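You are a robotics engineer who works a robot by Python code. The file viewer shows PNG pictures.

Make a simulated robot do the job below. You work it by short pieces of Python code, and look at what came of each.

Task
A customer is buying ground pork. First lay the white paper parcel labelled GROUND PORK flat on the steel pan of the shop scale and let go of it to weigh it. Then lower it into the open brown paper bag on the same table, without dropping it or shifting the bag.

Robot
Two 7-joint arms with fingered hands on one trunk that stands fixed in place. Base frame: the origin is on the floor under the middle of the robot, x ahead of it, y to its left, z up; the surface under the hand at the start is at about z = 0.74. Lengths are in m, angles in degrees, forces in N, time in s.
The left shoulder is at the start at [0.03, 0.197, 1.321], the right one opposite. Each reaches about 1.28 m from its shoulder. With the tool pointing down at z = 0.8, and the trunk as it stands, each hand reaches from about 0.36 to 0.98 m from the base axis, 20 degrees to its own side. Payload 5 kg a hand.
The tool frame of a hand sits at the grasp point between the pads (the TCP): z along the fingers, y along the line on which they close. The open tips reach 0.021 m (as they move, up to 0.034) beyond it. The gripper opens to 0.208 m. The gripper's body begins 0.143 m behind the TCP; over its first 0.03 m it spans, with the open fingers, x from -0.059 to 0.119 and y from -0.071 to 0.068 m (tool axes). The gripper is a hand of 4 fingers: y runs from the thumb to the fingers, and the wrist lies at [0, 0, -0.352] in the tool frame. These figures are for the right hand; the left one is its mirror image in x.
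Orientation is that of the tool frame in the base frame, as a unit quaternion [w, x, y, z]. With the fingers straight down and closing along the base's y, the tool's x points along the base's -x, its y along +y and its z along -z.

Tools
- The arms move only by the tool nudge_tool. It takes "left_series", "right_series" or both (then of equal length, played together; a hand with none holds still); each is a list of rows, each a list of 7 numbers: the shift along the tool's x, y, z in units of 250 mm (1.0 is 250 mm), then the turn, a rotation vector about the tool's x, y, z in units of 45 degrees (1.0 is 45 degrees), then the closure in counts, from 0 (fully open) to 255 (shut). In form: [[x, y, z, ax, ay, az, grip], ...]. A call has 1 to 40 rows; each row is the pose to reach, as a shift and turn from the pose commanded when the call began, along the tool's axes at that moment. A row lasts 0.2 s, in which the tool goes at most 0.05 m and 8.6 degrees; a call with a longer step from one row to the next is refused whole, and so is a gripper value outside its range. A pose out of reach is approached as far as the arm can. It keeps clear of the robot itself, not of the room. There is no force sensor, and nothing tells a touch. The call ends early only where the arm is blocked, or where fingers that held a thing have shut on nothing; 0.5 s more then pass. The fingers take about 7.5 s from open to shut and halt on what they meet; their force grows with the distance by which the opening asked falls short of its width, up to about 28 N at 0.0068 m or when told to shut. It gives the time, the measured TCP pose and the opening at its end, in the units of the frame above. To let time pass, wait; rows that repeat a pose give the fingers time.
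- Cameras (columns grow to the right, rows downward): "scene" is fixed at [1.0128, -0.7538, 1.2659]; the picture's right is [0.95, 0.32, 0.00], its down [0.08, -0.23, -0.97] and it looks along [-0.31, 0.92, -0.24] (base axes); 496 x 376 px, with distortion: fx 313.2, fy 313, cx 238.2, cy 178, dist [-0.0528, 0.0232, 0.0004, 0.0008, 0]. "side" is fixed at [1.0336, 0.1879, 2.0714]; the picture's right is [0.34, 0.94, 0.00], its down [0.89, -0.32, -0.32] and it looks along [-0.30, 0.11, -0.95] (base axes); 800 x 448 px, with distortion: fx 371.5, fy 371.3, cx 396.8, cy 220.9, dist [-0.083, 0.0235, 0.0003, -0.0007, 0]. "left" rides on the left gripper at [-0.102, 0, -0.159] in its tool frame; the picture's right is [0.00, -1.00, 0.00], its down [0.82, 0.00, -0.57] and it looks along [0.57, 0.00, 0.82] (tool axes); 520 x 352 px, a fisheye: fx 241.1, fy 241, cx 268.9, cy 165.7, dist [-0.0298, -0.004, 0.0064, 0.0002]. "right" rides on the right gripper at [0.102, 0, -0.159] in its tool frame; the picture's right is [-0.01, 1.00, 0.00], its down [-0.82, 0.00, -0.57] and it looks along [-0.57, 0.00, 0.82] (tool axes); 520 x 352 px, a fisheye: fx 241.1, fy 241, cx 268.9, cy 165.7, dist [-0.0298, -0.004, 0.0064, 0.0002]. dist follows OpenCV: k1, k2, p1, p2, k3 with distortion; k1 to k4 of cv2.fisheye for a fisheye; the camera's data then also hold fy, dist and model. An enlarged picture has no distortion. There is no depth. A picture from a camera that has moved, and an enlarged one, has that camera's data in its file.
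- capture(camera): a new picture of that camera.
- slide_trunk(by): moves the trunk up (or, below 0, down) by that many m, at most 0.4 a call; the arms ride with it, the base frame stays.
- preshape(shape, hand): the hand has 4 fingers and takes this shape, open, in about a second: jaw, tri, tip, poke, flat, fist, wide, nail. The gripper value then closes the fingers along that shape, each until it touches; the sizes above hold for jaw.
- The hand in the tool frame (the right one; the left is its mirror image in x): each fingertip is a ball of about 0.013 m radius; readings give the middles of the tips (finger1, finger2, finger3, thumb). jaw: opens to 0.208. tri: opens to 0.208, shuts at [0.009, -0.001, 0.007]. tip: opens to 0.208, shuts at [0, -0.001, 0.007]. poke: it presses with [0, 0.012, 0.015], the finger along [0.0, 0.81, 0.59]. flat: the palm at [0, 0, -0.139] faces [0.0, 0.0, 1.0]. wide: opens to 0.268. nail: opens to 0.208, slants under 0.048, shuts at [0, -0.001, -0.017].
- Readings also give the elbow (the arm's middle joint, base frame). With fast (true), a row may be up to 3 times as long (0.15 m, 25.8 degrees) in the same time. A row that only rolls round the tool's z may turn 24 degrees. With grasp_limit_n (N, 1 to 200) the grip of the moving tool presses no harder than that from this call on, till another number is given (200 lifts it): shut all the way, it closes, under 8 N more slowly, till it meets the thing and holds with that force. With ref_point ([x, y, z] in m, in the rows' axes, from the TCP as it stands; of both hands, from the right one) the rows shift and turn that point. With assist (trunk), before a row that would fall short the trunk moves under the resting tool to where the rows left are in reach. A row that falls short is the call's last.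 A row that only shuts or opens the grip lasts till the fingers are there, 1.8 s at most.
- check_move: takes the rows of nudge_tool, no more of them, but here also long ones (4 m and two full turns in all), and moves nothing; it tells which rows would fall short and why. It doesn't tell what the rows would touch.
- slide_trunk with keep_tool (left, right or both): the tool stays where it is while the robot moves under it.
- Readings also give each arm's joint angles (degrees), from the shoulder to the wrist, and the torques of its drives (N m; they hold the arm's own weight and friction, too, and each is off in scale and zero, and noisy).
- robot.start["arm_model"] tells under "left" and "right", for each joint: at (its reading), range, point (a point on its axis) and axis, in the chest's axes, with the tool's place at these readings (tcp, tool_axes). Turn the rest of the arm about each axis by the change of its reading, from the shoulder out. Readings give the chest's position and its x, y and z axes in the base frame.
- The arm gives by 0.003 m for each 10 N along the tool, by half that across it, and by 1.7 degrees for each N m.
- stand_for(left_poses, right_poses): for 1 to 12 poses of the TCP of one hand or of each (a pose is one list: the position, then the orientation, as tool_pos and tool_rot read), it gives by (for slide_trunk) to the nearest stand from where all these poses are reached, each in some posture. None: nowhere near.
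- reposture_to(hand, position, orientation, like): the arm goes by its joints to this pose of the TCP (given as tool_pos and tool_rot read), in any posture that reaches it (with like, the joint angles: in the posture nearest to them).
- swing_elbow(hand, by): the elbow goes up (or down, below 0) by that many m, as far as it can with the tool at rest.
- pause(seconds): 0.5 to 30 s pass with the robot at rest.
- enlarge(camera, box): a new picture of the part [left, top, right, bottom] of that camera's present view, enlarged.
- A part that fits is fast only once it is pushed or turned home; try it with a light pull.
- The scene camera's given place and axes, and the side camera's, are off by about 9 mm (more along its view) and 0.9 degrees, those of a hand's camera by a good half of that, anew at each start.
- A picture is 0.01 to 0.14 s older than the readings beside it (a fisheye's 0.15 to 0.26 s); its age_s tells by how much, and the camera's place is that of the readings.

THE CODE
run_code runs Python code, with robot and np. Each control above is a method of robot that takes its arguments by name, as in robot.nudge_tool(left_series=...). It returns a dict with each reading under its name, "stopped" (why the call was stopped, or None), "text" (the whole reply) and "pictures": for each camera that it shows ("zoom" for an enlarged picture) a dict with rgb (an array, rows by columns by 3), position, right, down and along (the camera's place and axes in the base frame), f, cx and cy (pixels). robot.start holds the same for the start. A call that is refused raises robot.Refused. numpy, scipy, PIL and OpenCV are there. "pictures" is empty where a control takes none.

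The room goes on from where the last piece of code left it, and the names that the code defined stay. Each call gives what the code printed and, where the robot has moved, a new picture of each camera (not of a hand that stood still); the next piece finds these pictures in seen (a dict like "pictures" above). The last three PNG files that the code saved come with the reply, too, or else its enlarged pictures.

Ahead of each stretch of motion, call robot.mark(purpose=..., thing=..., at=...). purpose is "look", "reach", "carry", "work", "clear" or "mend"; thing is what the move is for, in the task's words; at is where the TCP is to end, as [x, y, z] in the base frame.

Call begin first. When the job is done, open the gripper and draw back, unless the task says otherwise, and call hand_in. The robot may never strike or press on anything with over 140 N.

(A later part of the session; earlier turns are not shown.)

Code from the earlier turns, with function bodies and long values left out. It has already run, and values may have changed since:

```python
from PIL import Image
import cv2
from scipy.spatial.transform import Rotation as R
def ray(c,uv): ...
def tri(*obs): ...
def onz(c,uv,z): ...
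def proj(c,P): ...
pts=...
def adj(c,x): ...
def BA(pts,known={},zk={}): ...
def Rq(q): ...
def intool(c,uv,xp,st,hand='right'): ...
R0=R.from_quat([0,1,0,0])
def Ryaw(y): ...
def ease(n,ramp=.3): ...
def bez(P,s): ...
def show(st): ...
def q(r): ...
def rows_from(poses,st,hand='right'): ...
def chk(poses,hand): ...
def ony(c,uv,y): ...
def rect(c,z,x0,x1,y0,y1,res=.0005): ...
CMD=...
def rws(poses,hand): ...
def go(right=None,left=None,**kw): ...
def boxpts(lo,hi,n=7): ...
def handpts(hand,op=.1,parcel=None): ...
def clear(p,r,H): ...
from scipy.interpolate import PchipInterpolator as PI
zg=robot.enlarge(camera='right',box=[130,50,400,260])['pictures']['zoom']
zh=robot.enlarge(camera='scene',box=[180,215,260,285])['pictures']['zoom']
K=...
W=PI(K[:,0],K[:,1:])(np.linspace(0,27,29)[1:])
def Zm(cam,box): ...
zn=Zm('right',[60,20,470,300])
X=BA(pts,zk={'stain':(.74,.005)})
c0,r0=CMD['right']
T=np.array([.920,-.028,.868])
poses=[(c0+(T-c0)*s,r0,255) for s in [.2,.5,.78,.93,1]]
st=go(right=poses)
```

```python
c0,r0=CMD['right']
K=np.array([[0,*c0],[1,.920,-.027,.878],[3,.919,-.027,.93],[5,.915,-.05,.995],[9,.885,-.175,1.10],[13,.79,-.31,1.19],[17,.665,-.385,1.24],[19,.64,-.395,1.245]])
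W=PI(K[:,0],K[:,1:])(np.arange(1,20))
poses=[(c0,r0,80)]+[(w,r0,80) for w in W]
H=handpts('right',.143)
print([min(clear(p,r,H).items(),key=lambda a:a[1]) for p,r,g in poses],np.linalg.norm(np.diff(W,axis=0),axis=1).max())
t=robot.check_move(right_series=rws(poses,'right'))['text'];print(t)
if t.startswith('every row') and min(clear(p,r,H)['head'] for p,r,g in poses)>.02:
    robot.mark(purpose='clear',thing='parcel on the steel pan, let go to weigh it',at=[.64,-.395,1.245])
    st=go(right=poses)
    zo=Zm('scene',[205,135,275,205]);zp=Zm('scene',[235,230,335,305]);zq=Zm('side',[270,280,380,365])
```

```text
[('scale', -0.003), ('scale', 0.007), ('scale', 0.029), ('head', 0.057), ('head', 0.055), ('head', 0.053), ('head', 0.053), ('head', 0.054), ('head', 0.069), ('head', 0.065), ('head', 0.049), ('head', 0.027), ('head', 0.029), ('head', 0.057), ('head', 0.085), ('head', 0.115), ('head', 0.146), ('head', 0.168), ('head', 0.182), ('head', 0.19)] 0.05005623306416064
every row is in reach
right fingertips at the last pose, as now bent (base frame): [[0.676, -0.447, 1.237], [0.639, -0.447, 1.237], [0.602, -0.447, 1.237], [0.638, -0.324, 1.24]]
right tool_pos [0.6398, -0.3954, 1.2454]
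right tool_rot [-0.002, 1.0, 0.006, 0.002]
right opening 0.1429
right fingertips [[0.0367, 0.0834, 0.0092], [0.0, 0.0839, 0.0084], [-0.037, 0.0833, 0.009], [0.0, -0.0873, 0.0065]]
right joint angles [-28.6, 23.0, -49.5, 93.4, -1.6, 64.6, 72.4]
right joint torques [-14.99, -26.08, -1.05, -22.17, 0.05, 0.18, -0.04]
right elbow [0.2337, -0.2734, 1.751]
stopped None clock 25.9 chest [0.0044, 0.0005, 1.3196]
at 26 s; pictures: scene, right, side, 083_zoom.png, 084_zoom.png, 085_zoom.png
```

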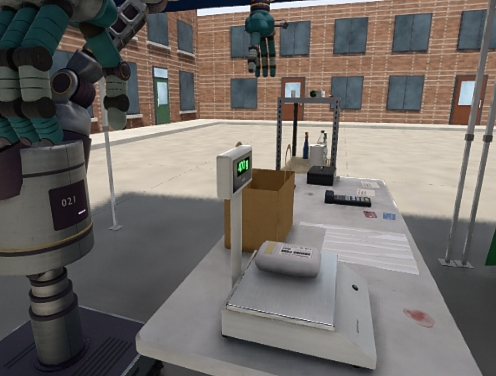

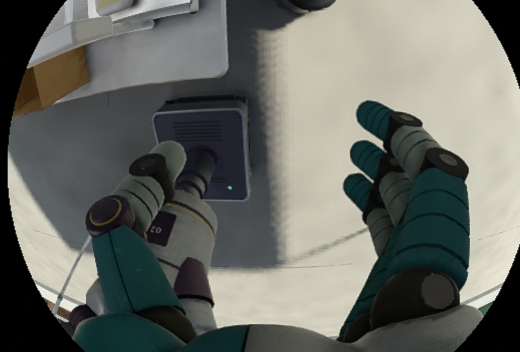

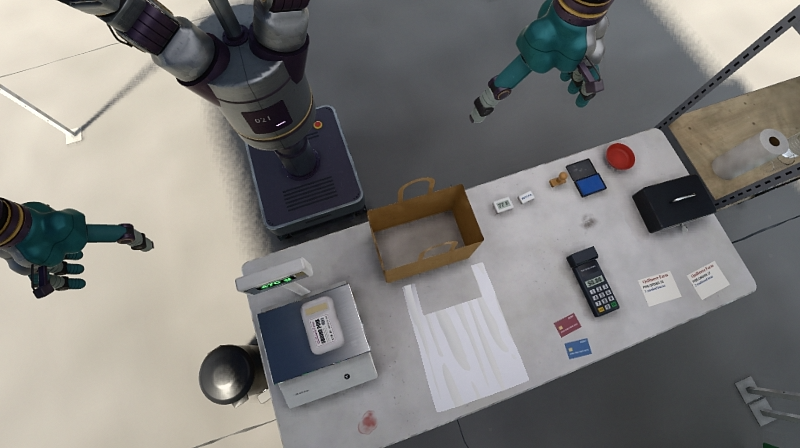

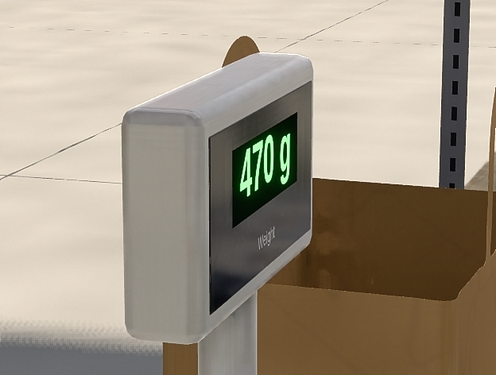

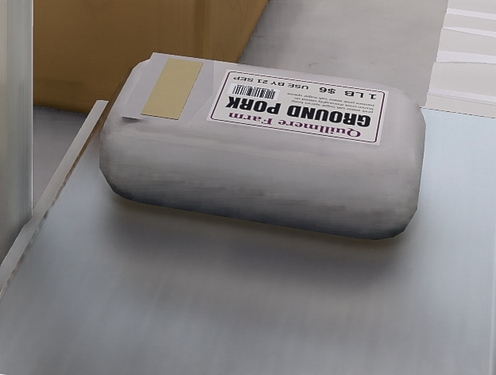

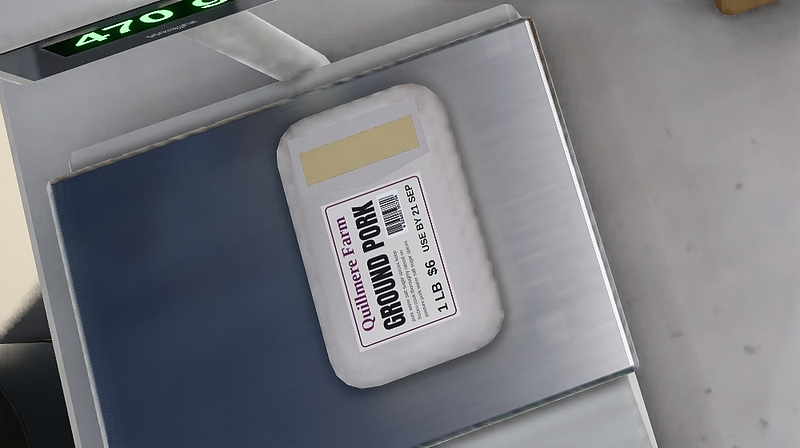

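```python
Ap,Aq=adj(zp,X),adj(zq,X)
L3={'n-':((388,91),(460,315)),'n+':((380,146),(361,352)),'f-':((224,69),(419,172)),'f+':((207,120),(321,207))}
Lp={k:tri((Ap,a),(Aq,b)) for k,(a,b) in L3.items()};print(Lp)
for uv in [(277,155),(329,365),(449,120),(503,315),(310,112),(400,84),(375,388),(470,354)]: print(uv,onz(Aq,uv,.872))
c0,r0=CMD['left']
n=24;s=ease(n,.25)
P=bez([c0,[.80,.32,1.33],[.905,.04,1.25],[.888,-.012,1.08],[.886,-.012,.965]],s)
from scipy.spatial.transform import Slerp
sl=Slerp([0,1],R.concatenate([r0,R0]))
poses=[(P[i],sl(min(1,s[i])),min(75,75*(i+1)/16)) for i in range(n)]
H=handpts('left',.15)
for p,r,g in poses: print(p.round(3),min(clear(p,r,H).items(),key=lambda a:a[1]),np.linalg.norm(p+[0,0,.352]-np.array([.03,.197,1.321])).round(3))
print(np.linalg.norm(np.diff(P,axis=0),axis=1).max())
print(robot.check_move(left_series=rws(poses+[([.884,-.012,.872],R0,75)],'left'))['text'])
```

```text
{'n-': (array([0.9682, 0.0121, 0.8929]), [0.0006, 0.0006]), 'n+': (array([ 0.9693, -0.0486,  0.8922]), [0.0003, 0.0003]), 'f-': (array([0.8806, 0.0115, 0.8932]), [0.0013, 0.0013]), 'f+': (array([ 0.8821, -0.0495,  0.8933]), [0.0002, 0.0002])}
(277, 155) [ 0.8407 -0.0714  0.872 ]
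(329, 365) [ 0.9693 -0.0726  0.872 ]
(449, 120) [0.855  0.0345 0.872 ]
(503, 315) [0.976  0.0334 0.872 ]
(310, 112) [ 0.8221 -0.0456  0.872 ]
(400, 84) [0.8239 0.0117 0.872 ]
(375, 388) [ 0.9907 -0.0501  0.872 ]
(470, 354) [0.9908 0.0085 0.872 ]
[0.663 0.614 1.4  ] ('h1', 0.264) 0.872
[0.67  0.6   1.396] ('h1', 0.258) 0.868
[0.681 0.576 1.39 ] ('h1', 0.248) 0.863
[0.695 0.545 1.383] ('h1', 0.24) 0.857
[0.711 0.508 1.373] ('h1', 0.234) 0.851
[0.728 0.469 1.363] ('h1', 0.229) 0.847
[0.745 0.43  1.352] ('h2', 0.22) 0.844
[0.761 0.391 1.34 ] ('h2', 0.201) 0.843
[0.777 0.352 1.327] ('h2', 0.183) 0.843
[0.793 0.313 1.313] ('h2', 0.168) 0.845
[0.808 0.274 1.298] ('h2', 0.152) 0.848
[0.822 0.236 1.281] ('h2', 0.136) 0.852
[0.835 0.199 1.262] ('head', 0.107) 0.857
[0.848 0.162 1.241] ('head', 0.077) 0.862
[0.859 0.127 1.217] ('head', 0.059) 0.868
[0.869 0.093 1.19 ] ('head', 0.054) 0.874
[0.877 0.062 1.159] ('head', 0.058) 0.878
[0.883 0.036 1.124] ('head', 0.064) 0.882
[0.886 0.014 1.086] ('head', 0.061) 0.883
[ 0.887 -0.     1.048] ('head', 0.04) 0.883
[ 0.887 -0.008  1.014] ('head', 0.028) 0.883
[ 0.887 -0.011  0.988] ('head', 0.025) 0.882
[ 0.886 -0.012  0.971] ('head', 0.024) 0.881
[ 0.886 -0.012  0.965] ('head', 0.024) 0.881
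0.04414375318638282
every row is in reach
left fingertips at the last pose, as now bent (base frame): [[0.92, 0.103, 0.866], [0.883, 0.103, 0.866], [0.846, 0.103, 0.866], [0.883, -0.134, 0.868]]
at 26 s; pictures: scene, side
```

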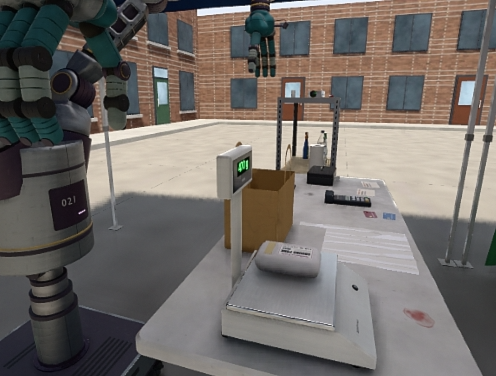

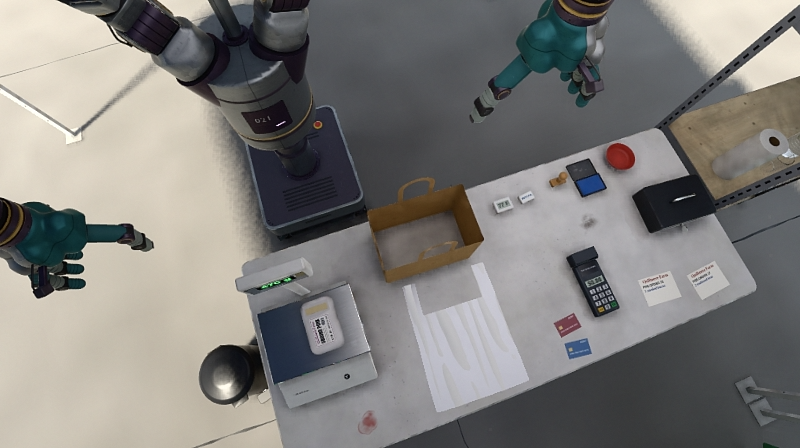

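```python
n=25;s=ease(n,.25)
P=bez([c0,[.80,.32,1.33],[.905,.03,1.25],[.888,-.016,1.07],[.884,-.016,.925]],s)
poses=[(P[i],sl(min(1,s[i])),min(75,75*(i+1)/16)) for i in range(n)]
print([min(clear(p,r,H).values()) for p,r,g in poses],np.linalg.norm(np.diff(P,axis=0),axis=1).max())
robot.mark(purpose='reach',thing='weighed parcel on the steel pan',at=[.882,-.016,.873])
st=go(left=poses)
zr=Zm('left',[150,0,400,200]);zs=Zm('scene',[205,135,345,300]);zt=Zm('side',[230,230,400,410])
```

```text
[0.264, 0.258, 0.249, 0.24, 0.235, 0.23, 0.222, 0.203, 0.184, 0.169, 0.153, 0.137, 0.108, 0.077, 0.057, 0.052, 0.056, 0.062, 0.061, 0.039, 0.025, 0.024, 0.023, 0.022, 0.022] 0.04424368544069667
left tool_pos [0.8846, -0.0191, 0.9255]
left tool_rot [-0.001, 0.001, 1.0, 0.002]
left opening 0.1454
left fingertips [[-0.0376, 0.0861, 0.0076], [0.0, 0.0861, 0.0071], [0.0366, 0.0864, 0.0085], [0.0001, -0.089, 0.0061]]
left joint angles [-19.1, 75.1, -16.8, 48.0, -3.9, 62.3, 105.8]
left joint torques [-29.06, -76.21, -3.92, -31.6, -0.57, 0.03, 0.39]
left elbow [0.4811, 0.0919, 1.4477]
stopped None clock 31.3 chest [0.007, -0.0009, 1.3191]
at 31 s; pictures: scene, left, side, 090_zoom.png, 091_zoom.png, 092_zoom.png
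```

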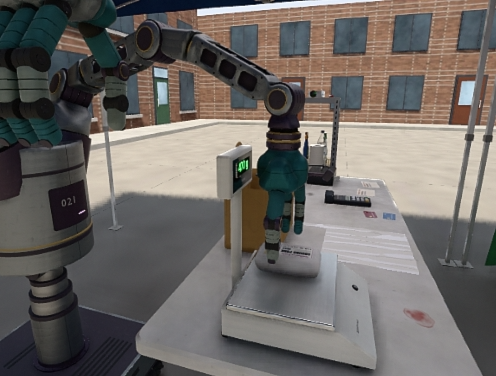

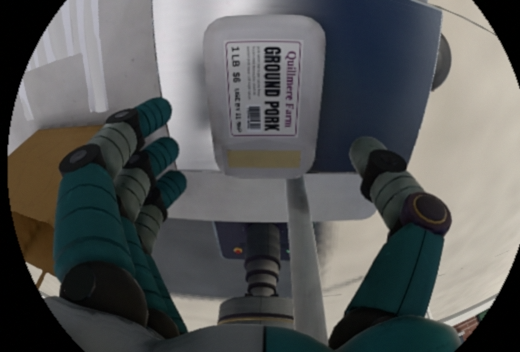

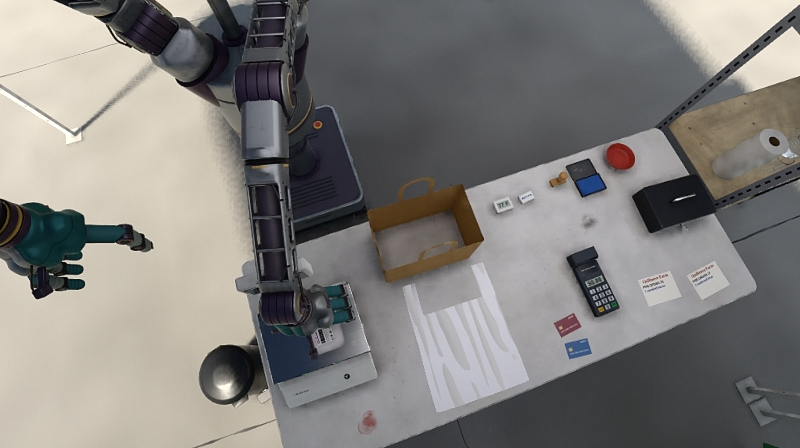

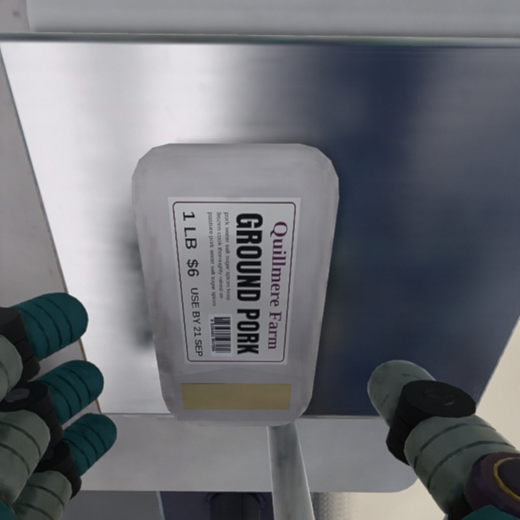

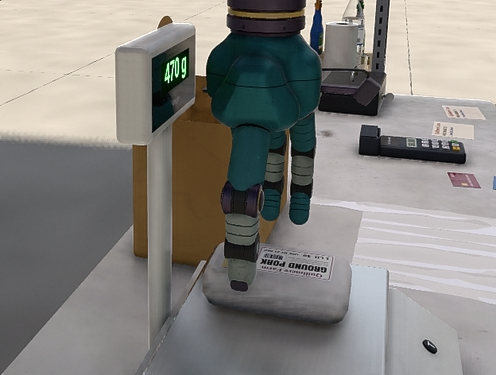

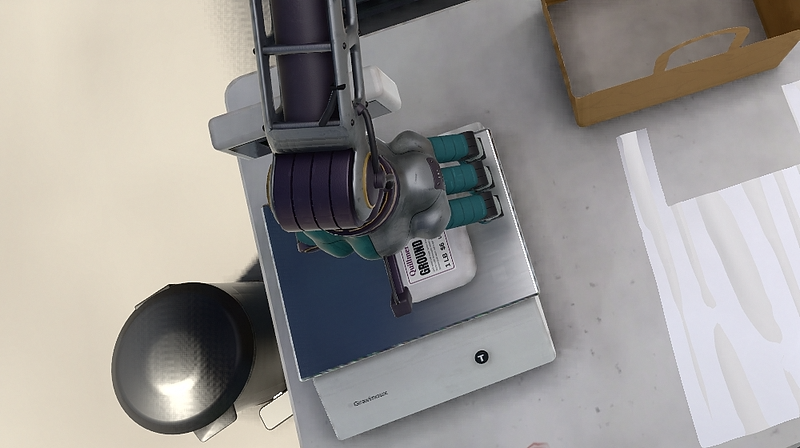

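```python
for k,uv in [('n-',(168,197)),('n+',(301,198)),('f-',(184,367)),('f+',(287,367))]:
    pts['lab3 '+k]=[(zp,L3[k][0]),(zq,L3[k][1]),(zr,uv)]
X=BA(pts,zk={'stain':(.74,.005)})
c0,r0=CMD['left']
T=np.array([.8825,-.0135,.873])
n=5;s=ease(n,.4)
poses=[(c0+(T-c0)*s[i],Ryaw(.5*s[i]),75+21*(i+1)/n) for i in range(n)]+[(T,Ryaw(.5),255)]
robot.mark(purpose='reach',thing='weighed parcel on the steel pan',at=[.883,-.016,.873])
st=go(left=poses,grasp_limit_n=20);st4=st
zu=Zm('left',[130,20,400,240]);zv=Zm('scene',[205,135,345,300])
```

```text
cost 23.26105938834801 177
side [-0.0011  0.0016  0.0081] [-0.52 -0.28 -0.43]
scene [-0.0001 -0.0027 -0.0114] [0.17 0.42 0.59]
right [ 0.0011 -0.0004 -0.0023] [ 0.39 -0.32  0.27]
left [ 0.0026 -0.0005  0.003 ] [-0.37  0.42 -0.24]
lab n- [0.5976 0.0685 0.7922]
lab n+ [0.5978 0.1296 0.7918]
lab f- [0.6845 0.0683 0.7918]
lab f+ [0.6842 0.1297 0.7924]
pan n- [ 0.8048 -0.2168  0.8422]
pan n+ [0.8044 0.097  0.8436]
pan f- [ 1.0292 -0.2161  0.8431]
pan f+ [1.0293 0.0971 0.8418]
T [1.0791 0.     0.8059]
bag n- [0.6358 0.226  0.9814]
bag n+ [0.647  0.539  0.9792]
bag f- [0.8294 0.2209 0.9809]
bag f+ [0.8395 0.5311 0.9793]
sensor [0.696  0.8249 0.7602]
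stain [0.8665 1.0199 0.7421]
knob [0.6793 0.9681 0.8131]
blue [0.7328 1.092  0.7565]
lab2 n- [0.6258 0.0614 0.7915]
lab2 f- [0.7133 0.059  0.792 ]
lab3 n- [0.9679 0.0123 0.8937]
lab3 n+ [ 0.9686 -0.0483  0.8929]
lab3 f- [0.8803 0.012  0.894 ]
lab3 f+ [ 0.8817 -0.049   0.8941]
left tool_pos [0.8815, -0.0144, 0.8735]
left tool_rot [-0.001, -0.004, 1.0, 0.003]
left opening 0.0942
left fingertips [[-0.037, 0.0583, 0.0088], [0.0006, 0.0576, 0.0089], [0.0362, 0.0578, 0.0086], [0.0003, -0.0652, 0.006]]
left joint angles [-17.9, 78.3, -17.0, 47.8, -3.6, 59.3, 106.1]
left joint torques [-33.06, -79.47, -3.22, -32.88, -0.25, -0.16, 0.39]
left elbow [0.4894, 0.0871, 1.4206]
stopped None clock 35.6 chest [0.0072, -0.0008, 1.319]
at 36 s; pictures: scene, left, side, 095_zoom.png, 096_zoom.png
```

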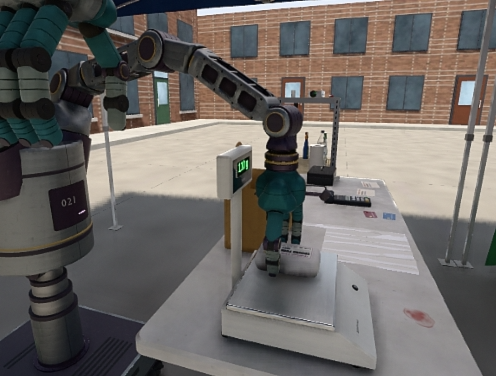

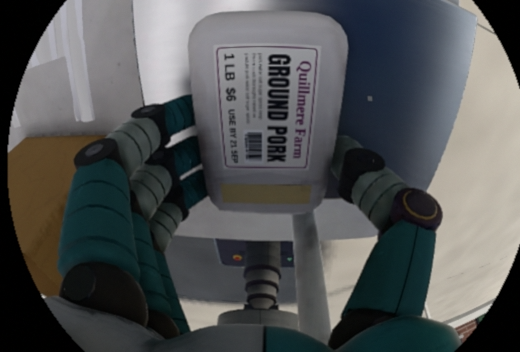

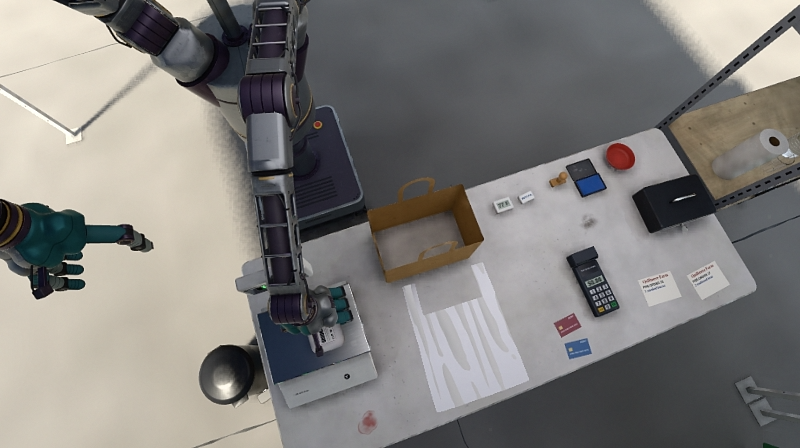

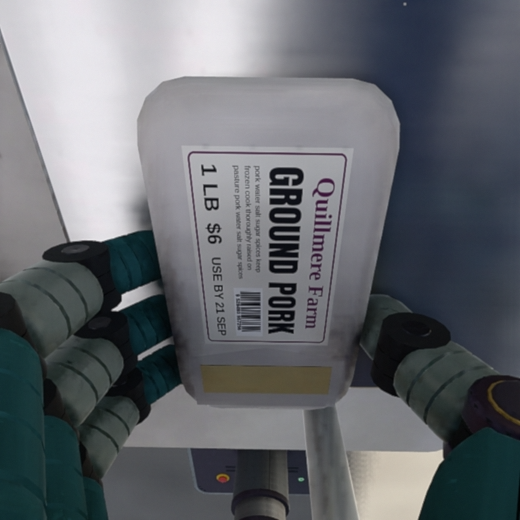

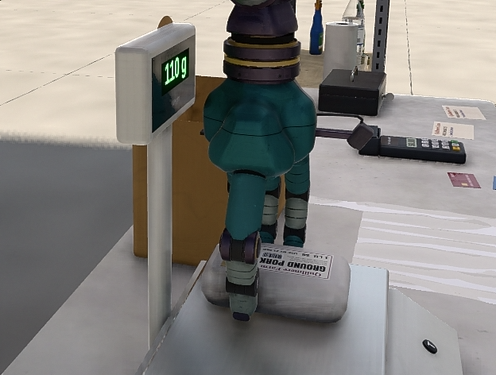

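```python
Au=adj(zu,X)
for uv in [(181,145),(354,149),(204,344),(329,346)]: print(uv,onz(Au,uv,.8938))
c0,r0=CMD['left']
n=21;s=ease(n,.3)
P=bez([c0,[.888,-.014,1.06],[.90,.05,1.25],[.72,.31,1.25],[.709,.378,1.22],[.709,.378,1.165]],s)
poses=[(P[i],Ryaw(.5-2.4*s[i]),255) for i in range(n)]
H=handpts('left',.095,[.025,-.004,.003])
cl=[min(clear(p,r,H).items(),key=lambda a:a[1]) for p,r,g in poses]
print(cl,np.linalg.norm(np.diff(P,axis=0),axis=1).max())
t=robot.check_move(left_series=rws(poses+[([.709,.378,.772],Ryaw(-1.9),255)],'left'))['text'];print(t)
if t.startswith('every row') and min(c[1] for c in cl[2:])>.019:
    robot.mark(purpose='carry',thing='parcel into the open brown paper bag',at=[.709,.378,.771])
    st=go(left=poses);st5=st
    zw=Zm('left',[40,0,480,260]);zx=Zm('scene',[205,40,325,200]);zy=Zm('side',[345,140,515,300])
```

```text
(181, 145) [0.9668 0.0151 0.8938]
(354, 149) [ 0.9667 -0.0447  0.8938]
(204, 344) [0.8817 0.015  0.8938]
(329, 346) [ 0.8818 -0.0462  0.8938]
[('scale', 0.007), ('head', 0.021), ('head', 0.022), ('head', 0.022), ('head', 0.022), ('head', 0.026), ('head', 0.019), ('head', 0.012), ('head', 0.002), ('head', 0.007), ('head', 0.025), ('head', 0.05), ('head', 0.085), ('h2', 0.076), ('h2', 0.076), ('h2', 0.071), ('h2', 0.066), ('h2', 0.058), ('h1', 0.042), ('h1', 0.028), ('h1', 0.024)] 0.0406819055695752
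every row is in reach
left fingertips at the last pose, as now bent (base frame): [[0.747, 0.433, 0.765], [0.71, 0.435, 0.765], [0.673, 0.436, 0.765], [0.706, 0.312, 0.768]]
at 36 s; pictures: scene, side
```

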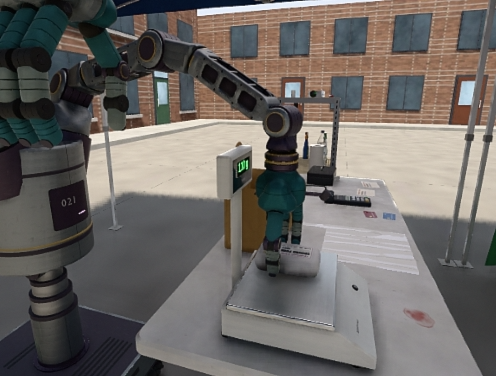

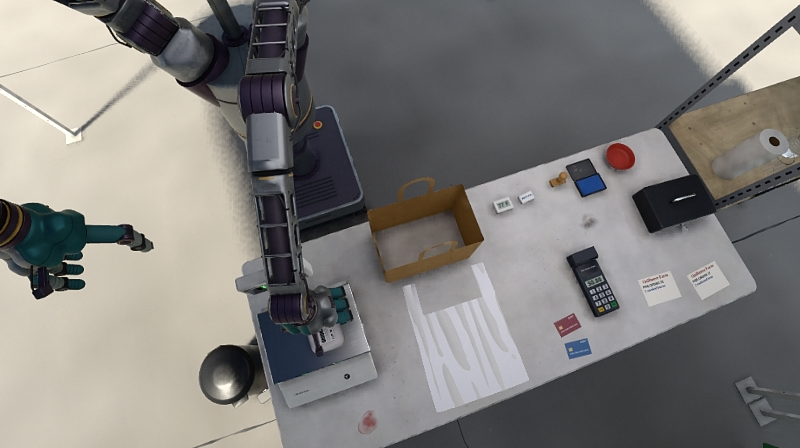

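```python
n=22;s=ease(n,.3)
P=bez([c0,[.895,-.014,1.02],[.90,.03,1.14],[.90,.16,1.24],[.72,.31,1.25],[.709,.378,1.22],[.709,.378,1.165]],s)
poses=[(P[i],Ryaw(.5-2.4*s[i]),255) for i in range(n)]
cl=[min(clear(p,r,H).items(),key=lambda a:a[1]) for p,r,g in poses]
print(cl,np.linalg.norm(np.diff(P,axis=0),axis=1).max())
t=robot.check_move(left_series=rws(poses+[([.709,.378,.772],Ryaw(-1.9),255)],'left'))['text'];print(t)
if t.startswith('every row') and min(c[1] for c in cl[2:])>.019:
    robot.mark(purpose='carry',thing='parcel into the open brown paper bag',at=[.709,.378,.771])
    st=go(left=poses);st5=st
    zw=Zm('left',[40,0,480,260]);zx=Zm('scene',[205,40,325,200]);zy=Zm('side',[345,140,515,300])
```

```text
[('scale', 0.007), ('scale', 0.02), ('head', 0.023), ('head', 0.026), ('head', 0.028), ('head', 0.03), ('head', 0.032), ('head', 0.029), ('head', 0.022), ('head', 0.02), ('head', 0.036), ('head', 0.053), ('head', 0.077), ('h2', 0.075), ('h2', 0.072), ('h2', 0.073), ('h2', 0.071), ('h2', 0.065), ('h2', 0.056), ('h1', 0.04), ('h1', 0.028), ('h1', 0.024)] 0.03894902638295392
every row is in reach
left fingertips at the last pose, as now bent (base frame): [[0.747, 0.433, 0.765], [0.71, 0.435, 0.765], [0.673, 0.436, 0.765], [0.706, 0.312, 0.768]]
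left tool_pos [0.7071, 0.376, 1.1673]
left tool_rot [-0.001, 0.016, 1.0, 0.001]
left opening 0.0942
left fingertips [[-0.037, 0.0583, 0.0088], [0.0006, 0.0576, 0.0089], [0.037, 0.0579, 0.008], [0.0003, -0.0652, 0.006]]
left joint angles [-6.5, 29.2, -21.1, 87.5, -11.0, 61.2, 81.5]
left joint torques [-25.21, -54.7, 0.08, -32.91, -0.39, -0.44, 0.37]
left elbow [0.2999, 0.3179, 1.7018]
stopped None clock 41.1 chest [0.0057, 0.0016, 1.3189]
at 41 s; pictures: scene, left, side, 102_zoom.png, 103_zoom.png, 104_zoom.png
```

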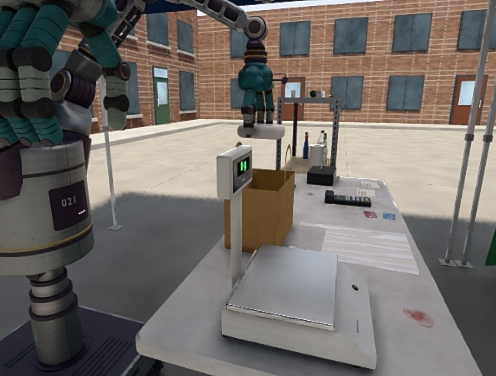

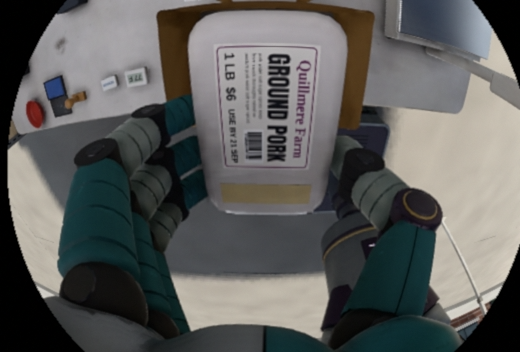

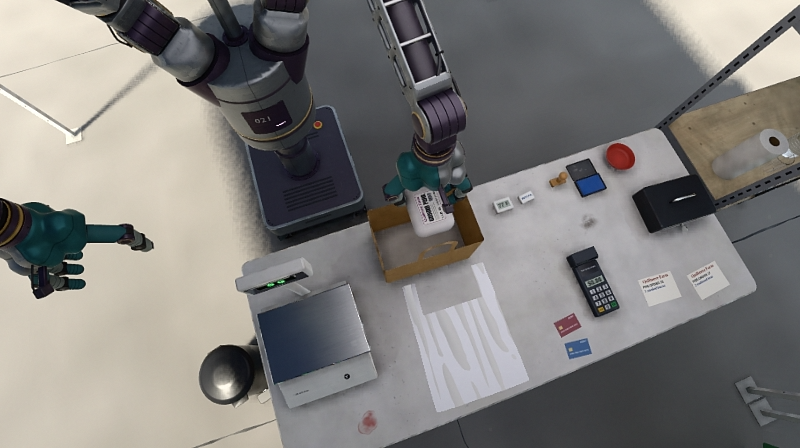

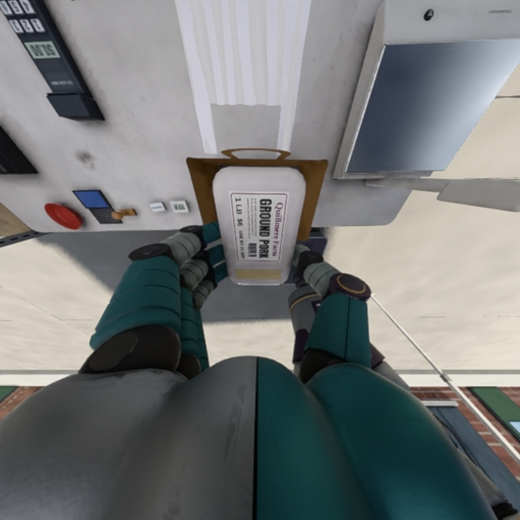

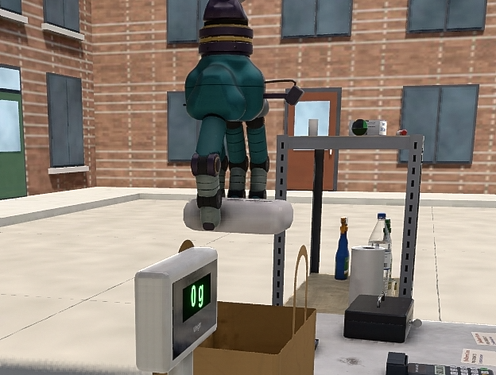

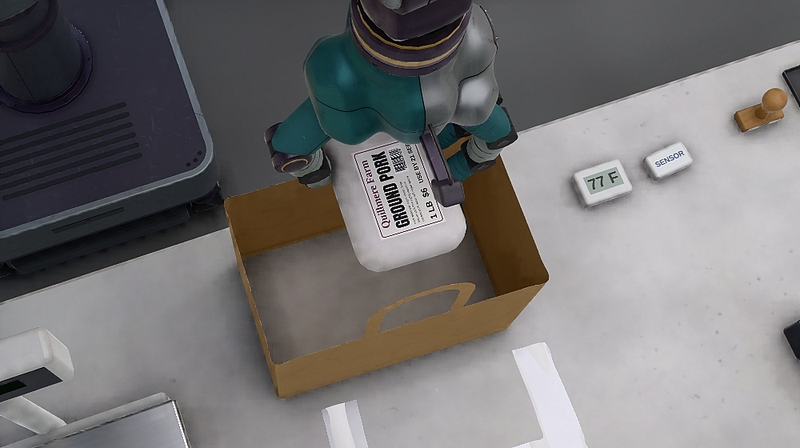

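```python
y1=Zm('left',[140,0,260,60]);y2=Zm('left',[290,0,410,140]);y3=Zm('side',[400,175,470,245])
```

```text
at 41 s; pictures: 106_zoom.png, 107_zoom.png, 108_zoom.png
```

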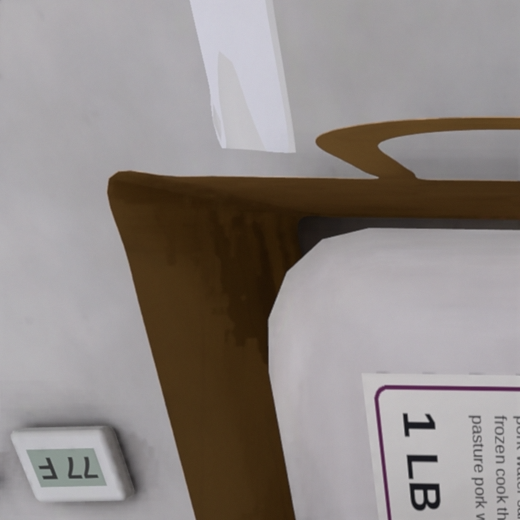

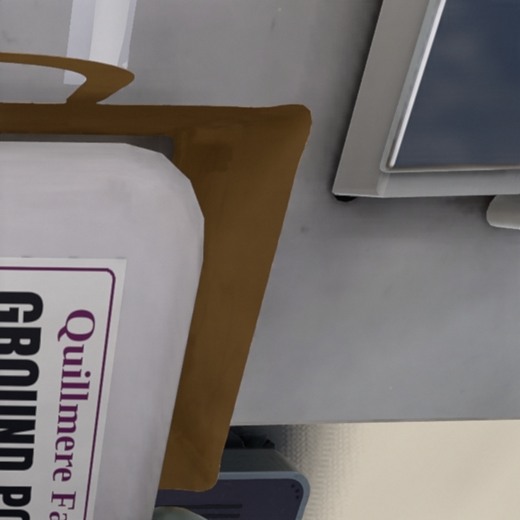

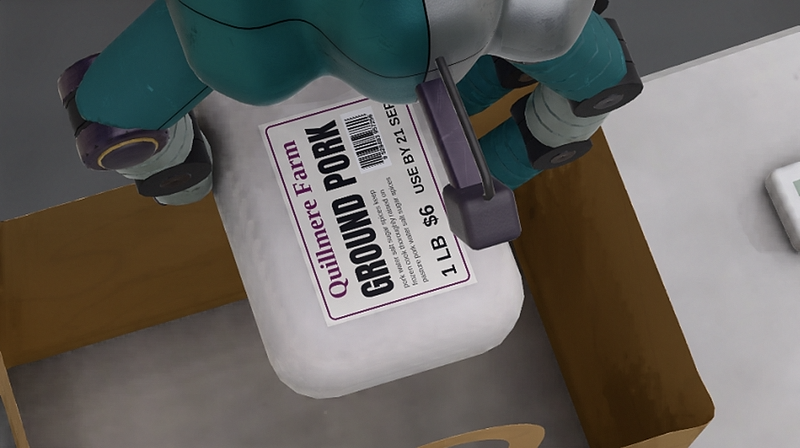

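```python
y4=Zm('scene',[225,45,305,105]);y5=Zm('scene',[225,115,310,200]);y6=Zm('scene',[215,0,295,60])
```

```text
at 41 s; pictures: 109_zoom.png, 110_zoom.png, 111_zoom.png
```

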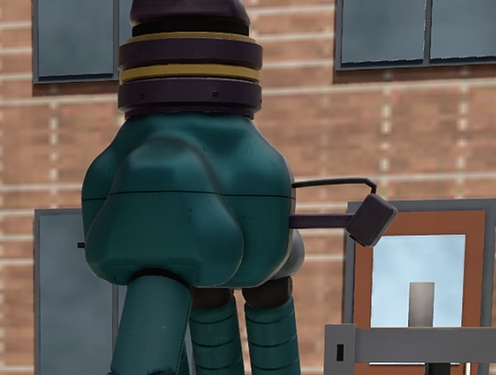

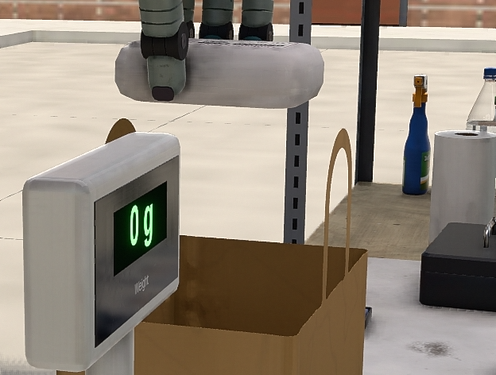

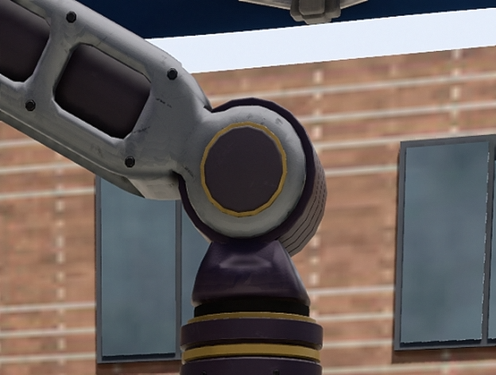

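```python
pts['bag f+']=pts['bag f+'][:4]+[(y1,(113,175))]
pts['bag f-']=pts['bag f-'][:4]+[(y2,(308,108))]
pts['bag n-']=pts['bag n-'][:3]+[(y2,(213,488))]
pts['pan n+']=pts['pan n+'][:4]+[(y2,(388,168))]
pts['lab4 a']=[(y1,(361,373)),(y3,(477,281))]
pts['lab4 b']=[(y2,(126,259)),(y3,(328,327))]
pts['hb1']=[(y1,(379,179)),(zy,(466,306))]
pts['hb2']=[(y2,(96,104)),(zy,(366,336))]
X=BA(pts,zk={'stain':(.74,.005),'lab4 a':(1.1873,.001),'lab4 b':(1.1873,.001)})
B1,B2,B3,B4,B5,B6,By=[adj(z,X) for z in (y1,y2,y3,y4,y5,y6,zy)]
zr_=.979
print('far rim',[onz(B1,uv,zr_)[:2] for uv in [(200,178),(330,180),(480,182)]],[onz(B2,uv,zr_)[:2] for uv in [(30,104),(180,106),(240,107)]])
print('near rim',[onz(B2,uv,zr_)[:2] for uv in [(175,490),(195,491)]])
print('far bottom',onz(B1,(400,218),.741),onz(B2,(100,135),.741))
print('side far',[onz(By,uv,zr_)[:2] for uv in [(320,350),(415,321),(510,293)]],'near',[onz(By,uv,zr_)[:2] for uv in [(250,192),(290,181)]])
print('far handle top',tri((B1,(500,118)),(By,(420,292)),(B5,(342,128))))
tp=np.array(st['left_tool_pos'])
for uv in [(77,245),(398,211),(82,200),(118,75),(263,75)]: print(uv,ony(B4,uv,tp[1])-tp)
for uv in [(115,68),(324,70)]: print('parcel',uv,ony(B5,uv,tp[1]-.04)-tp,ony(B5,uv,tp[1]+.03)-tp)
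print('parcel far end',onz(B1,(450,229),1.172)-tp,onz(B3,(410,375),1.165)-tp,'cam',onz(B3,(497,244),tp[2]+.178)-tp)
print(CMD['left'][0],tp)
```

```text
cost 30.05817558074818 203
side [ 0.0013 -0.0001  0.0035] [-0.57 -0.34 -0.35]
scene [ 0.0001 -0.0039 -0.0135] [0.16 0.43 0.66]
right [ 0.0015 -0.0001 -0.0037] [ 0.37 -0.35  0.29]
left [ 0.004   0.0001 -0.0009] [-0.49  0.18 -0.36]
lab n- [0.5972 0.0688 0.7928]
lab n+ [0.5974 0.13   0.7923]
lab f- [0.6843 0.0685 0.7923]
lab f+ [0.6841 0.1301 0.7929]
pan n- [ 0.8047 -0.2172  0.8428]
pan n+ [0.8043 0.098  0.8424]
pan f- [ 1.0297 -0.2168  0.8437]
pan f+ [1.03   0.0973 0.8419]
T [ 1.08   -0.0002  0.8059]
bag n- [0.6358 0.2267 0.9824]
bag n+ [0.647  0.5405 0.9797]
bag f- [0.8294 0.222  0.9813]
bag f+ [0.84   0.5317 0.9793]
sensor [0.6961 0.8286 0.7579]
stain [0.8678 1.0236 0.7413]
knob [0.6782 0.9756 0.8059]
blue [0.7328 1.0998 0.7502]
lab2 n- [0.6255 0.0616 0.7921]
lab2 f- [0.7134 0.0591 0.7926]
lab3 n- [0.9688 0.0123 0.8942]
lab3 n+ [ 0.9695 -0.049   0.8937]
lab3 f- [0.8805 0.012  0.8948]
lab3 f+ [ 0.882  -0.0496  0.8951]
lab4 a [0.7953 0.4025 1.1874]
lab4 b [0.7932 0.3414 1.1868]
hb1 [0.8367 0.4339 0.9793]
hb2 [0.8326 0.3213 0.9857]
far rim [array([0.8385, 0.4996]), array([0.8368, 0.4517]), array([0.8351, 0.3962])] [array([0.8335, 0.3508]), array([0.8313, 0.281 ]), array([0.8303, 0.253 ])]
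near rim [array([0.6333, 0.25  ]), array([0.6323, 0.2366])]
far bottom [0.8361 0.4665 0.741 ] [0.8297 0.2808 0.741 ]
side far [array([0.8304, 0.2712]), array([0.8343, 0.379 ]), array([0.8392, 0.4882])] near [array([0.634 , 0.2566]), array([0.6364, 0.3036])]
far handle top (array([0.8356, 0.3754, 1.1179]), [0.0054, 0.0059, 0.0017])
(77, 245) [-0.0666  0.      0.1676]
(398, 211) [0.1258 0.     0.1813]
(82, 200) [-0.0632  0.      0.1933]
(118, 75) [-0.0403  0.      0.2622]
(263, 75) [0.0464 0.     0.2579]
parcel (115, 68) [-0.0548 -0.04    0.0007] [-0.078  0.03  -0.006]
parcel (324, 70) [ 0.1206 -0.04    0.0024] [ 0.1086  0.03   -0.0041]
parcel far end [0.1076 0.0113 0.0047] [ 0.1098 -0.0079 -0.0023] cam [ 0.121  -0.0011  0.178 ]
[0.709 0.378 1.165] [0.7071 0.376  1.1673]
at 41 s; pictures: none, as the robot has not moved
```

```python
c0,r0=CMD['left']
T=np.array([.7102,.381,.848])
n=17;s=ease(n,.25)
poses=[(np.r_[c0[:2]+(T[:2]-c0[:2])*min(1,(i+1)/3),c0[2]+(T[2]-c0[2])*s[i]],r0,255) for i in range(n)]
robot.mark(purpose='carry',thing='parcel into the open brown paper bag',at=[.7085,.379,.771])
st=go(left=poses);st6=st
w1=Zm('scene',[225,115,310,200]);w2=Zm('side',[345,140,515,300]);w3=Zm('left',[40,0,480,260])
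```

```text
left tool_pos [0.7091, 0.379, 0.8507]
left tool_rot [-0.002, 0.016, 1.0, 0.001]
left opening 0.0942
left fingertips [[-0.037, 0.0583, 0.0088], [0.0006, 0.0576, 0.0089], [0.037, 0.0579, 0.008], [0.0003, -0.0652, 0.006]]
left joint angles [4.3, 52.0, -19.1, 90.8, -8.1, 33.5, 79.2]
left joint torques [-28.04, -66.49, -2.04, -23.23, -0.3, -0.46, 0.36]
left elbow [0.428, 0.3278, 1.5553]
stopped None clock 45.0 chest [0.0053, 0.0002, 1.3202]
at 45 s; pictures: scene, left, side, 113_zoom.png, 114_zoom.png, 115_zoom.png
```

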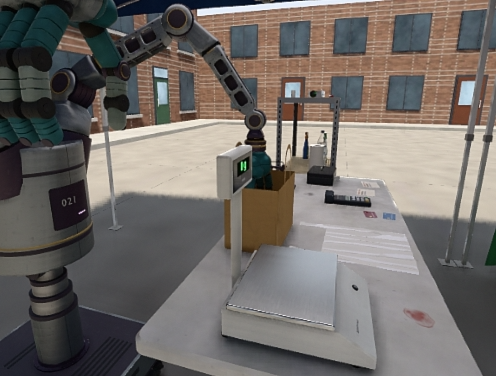

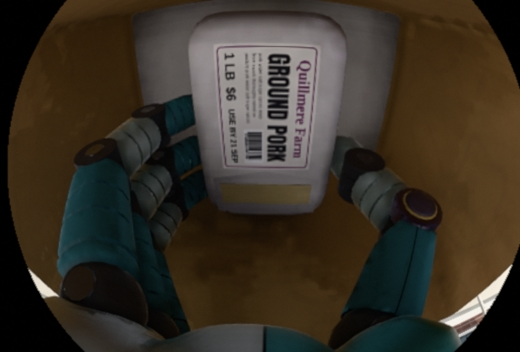

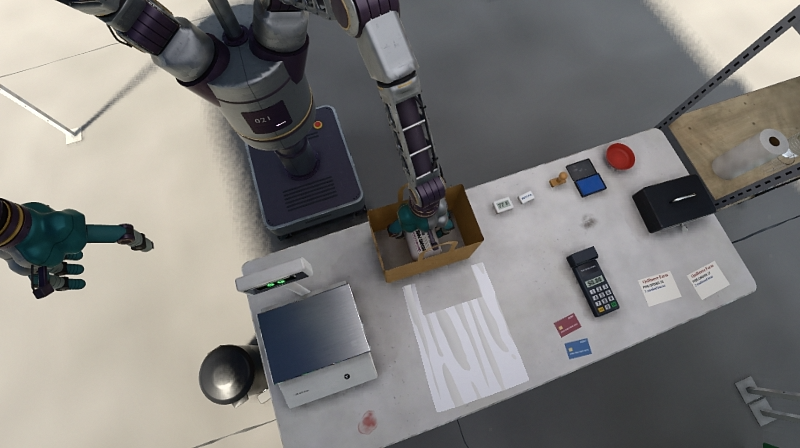

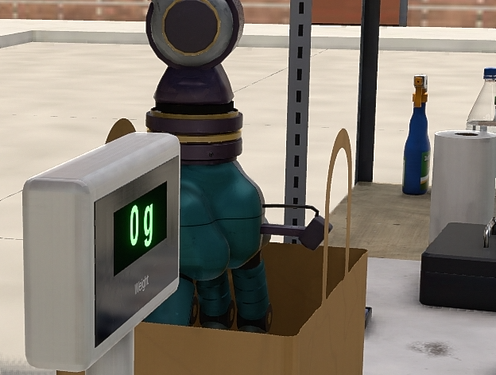

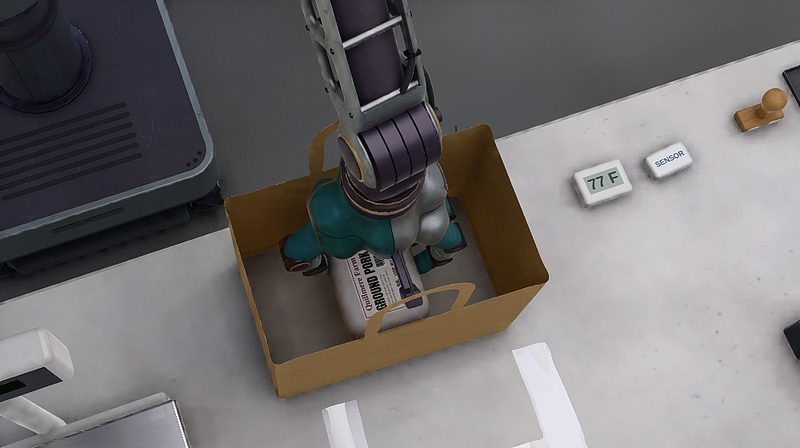

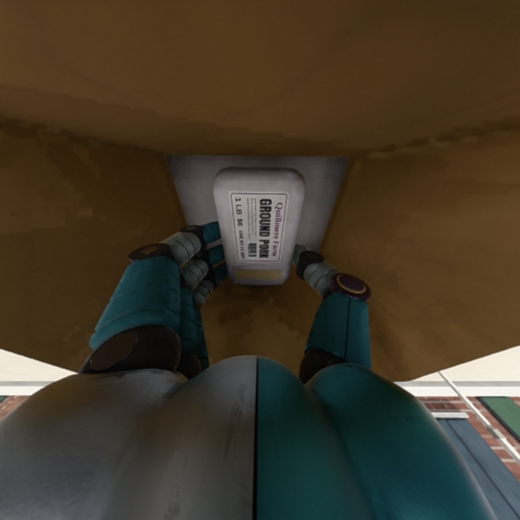

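```python
w4=Zm('scene',[255,140,305,190]);w5=Zm('side',[405,220,470,270])
C4,C5,C3=adj(w4,X),adj(w5,X),adj(w3,X)
print('floor far edge',onz(C3,(190,155),.741),onz(C3,(330,157),.741))
im=w4['rgb'].copy()
for yy in (.366,.392):
    uv=proj(C4,[[.8345+.033*(yy-.378),yy,z] for z in (.979,1.06)]).round().astype(int);cv2.line(im,tuple(map(int,uv[0])),tuple(map(int,uv[1])),(255,0,0),1)
Image.fromarray(im).resize((992,750)).save('gap.png');Image.fromarray(w5['rgb']).save('gap2.png')
```

```text
floor far edge [0.839  0.4911 0.741 ] [0.8313 0.2546 0.741 ]
at 45 s; pictures: gap.png, gap2.png
```

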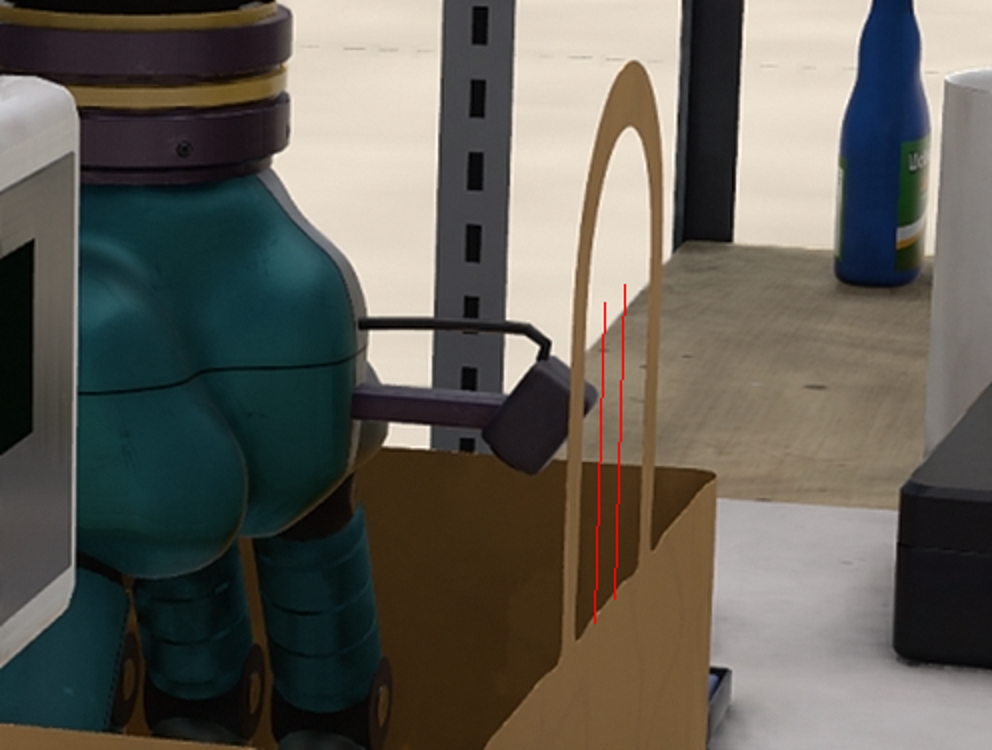

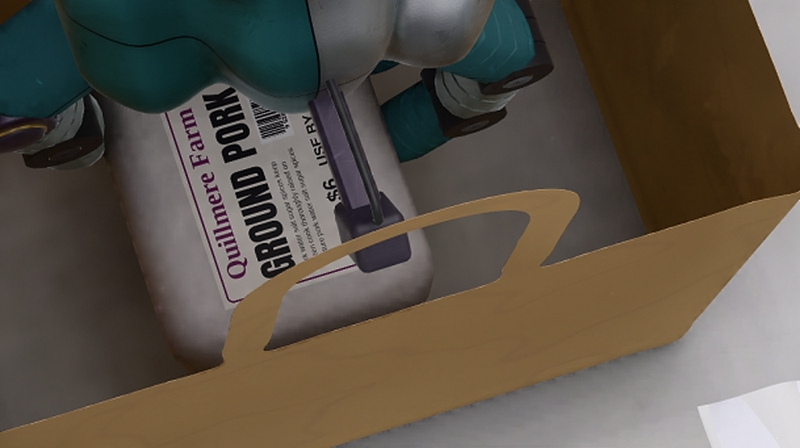

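```python
c0,r0=CMD['left']
zs_=[.842,.829,.814,.800,.788,.779,.773,.7695,.767]
poses=[([.7098,.381,z],r0,255) for z in zs_]
robot.mark(purpose='carry',thing='parcel onto the floor of the brown paper bag',at=[.7087,.379,.771])
st=go(left=poses);st7=st
w6=Zm('scene',[225,115,310,200]);w7=Zm('side',[345,140,515,300]);w8=Zm('left',[130,20,400,240])
```

```text
left tool_pos [0.7099, 0.3792, 0.7711]
left tool_rot [0.002, 0.016, 1.0, 0.003]
left opening 0.0942
left fingertips [[-0.037, 0.0583, 0.0088], [0.0006, 0.0576, 0.0089], [0.0373, 0.0581, 0.009], [0.0003, -0.0652, 0.006]]
left joint angles [6.8, 59.5, -18.7, 87.9, -7.2, 28.1, 78.4]
left joint torques [-27.03, -66.37, -2.58, -20.78, -0.25, -0.31, 0.3]
left elbow [0.4584, 0.3295, 1.4945]
stopped None clock 47.2 chest [0.0051, 0.0001, 1.3203]
at 47 s; pictures: scene, left, side, 120_zoom.png, 121_zoom.png, 122_zoom.png
```

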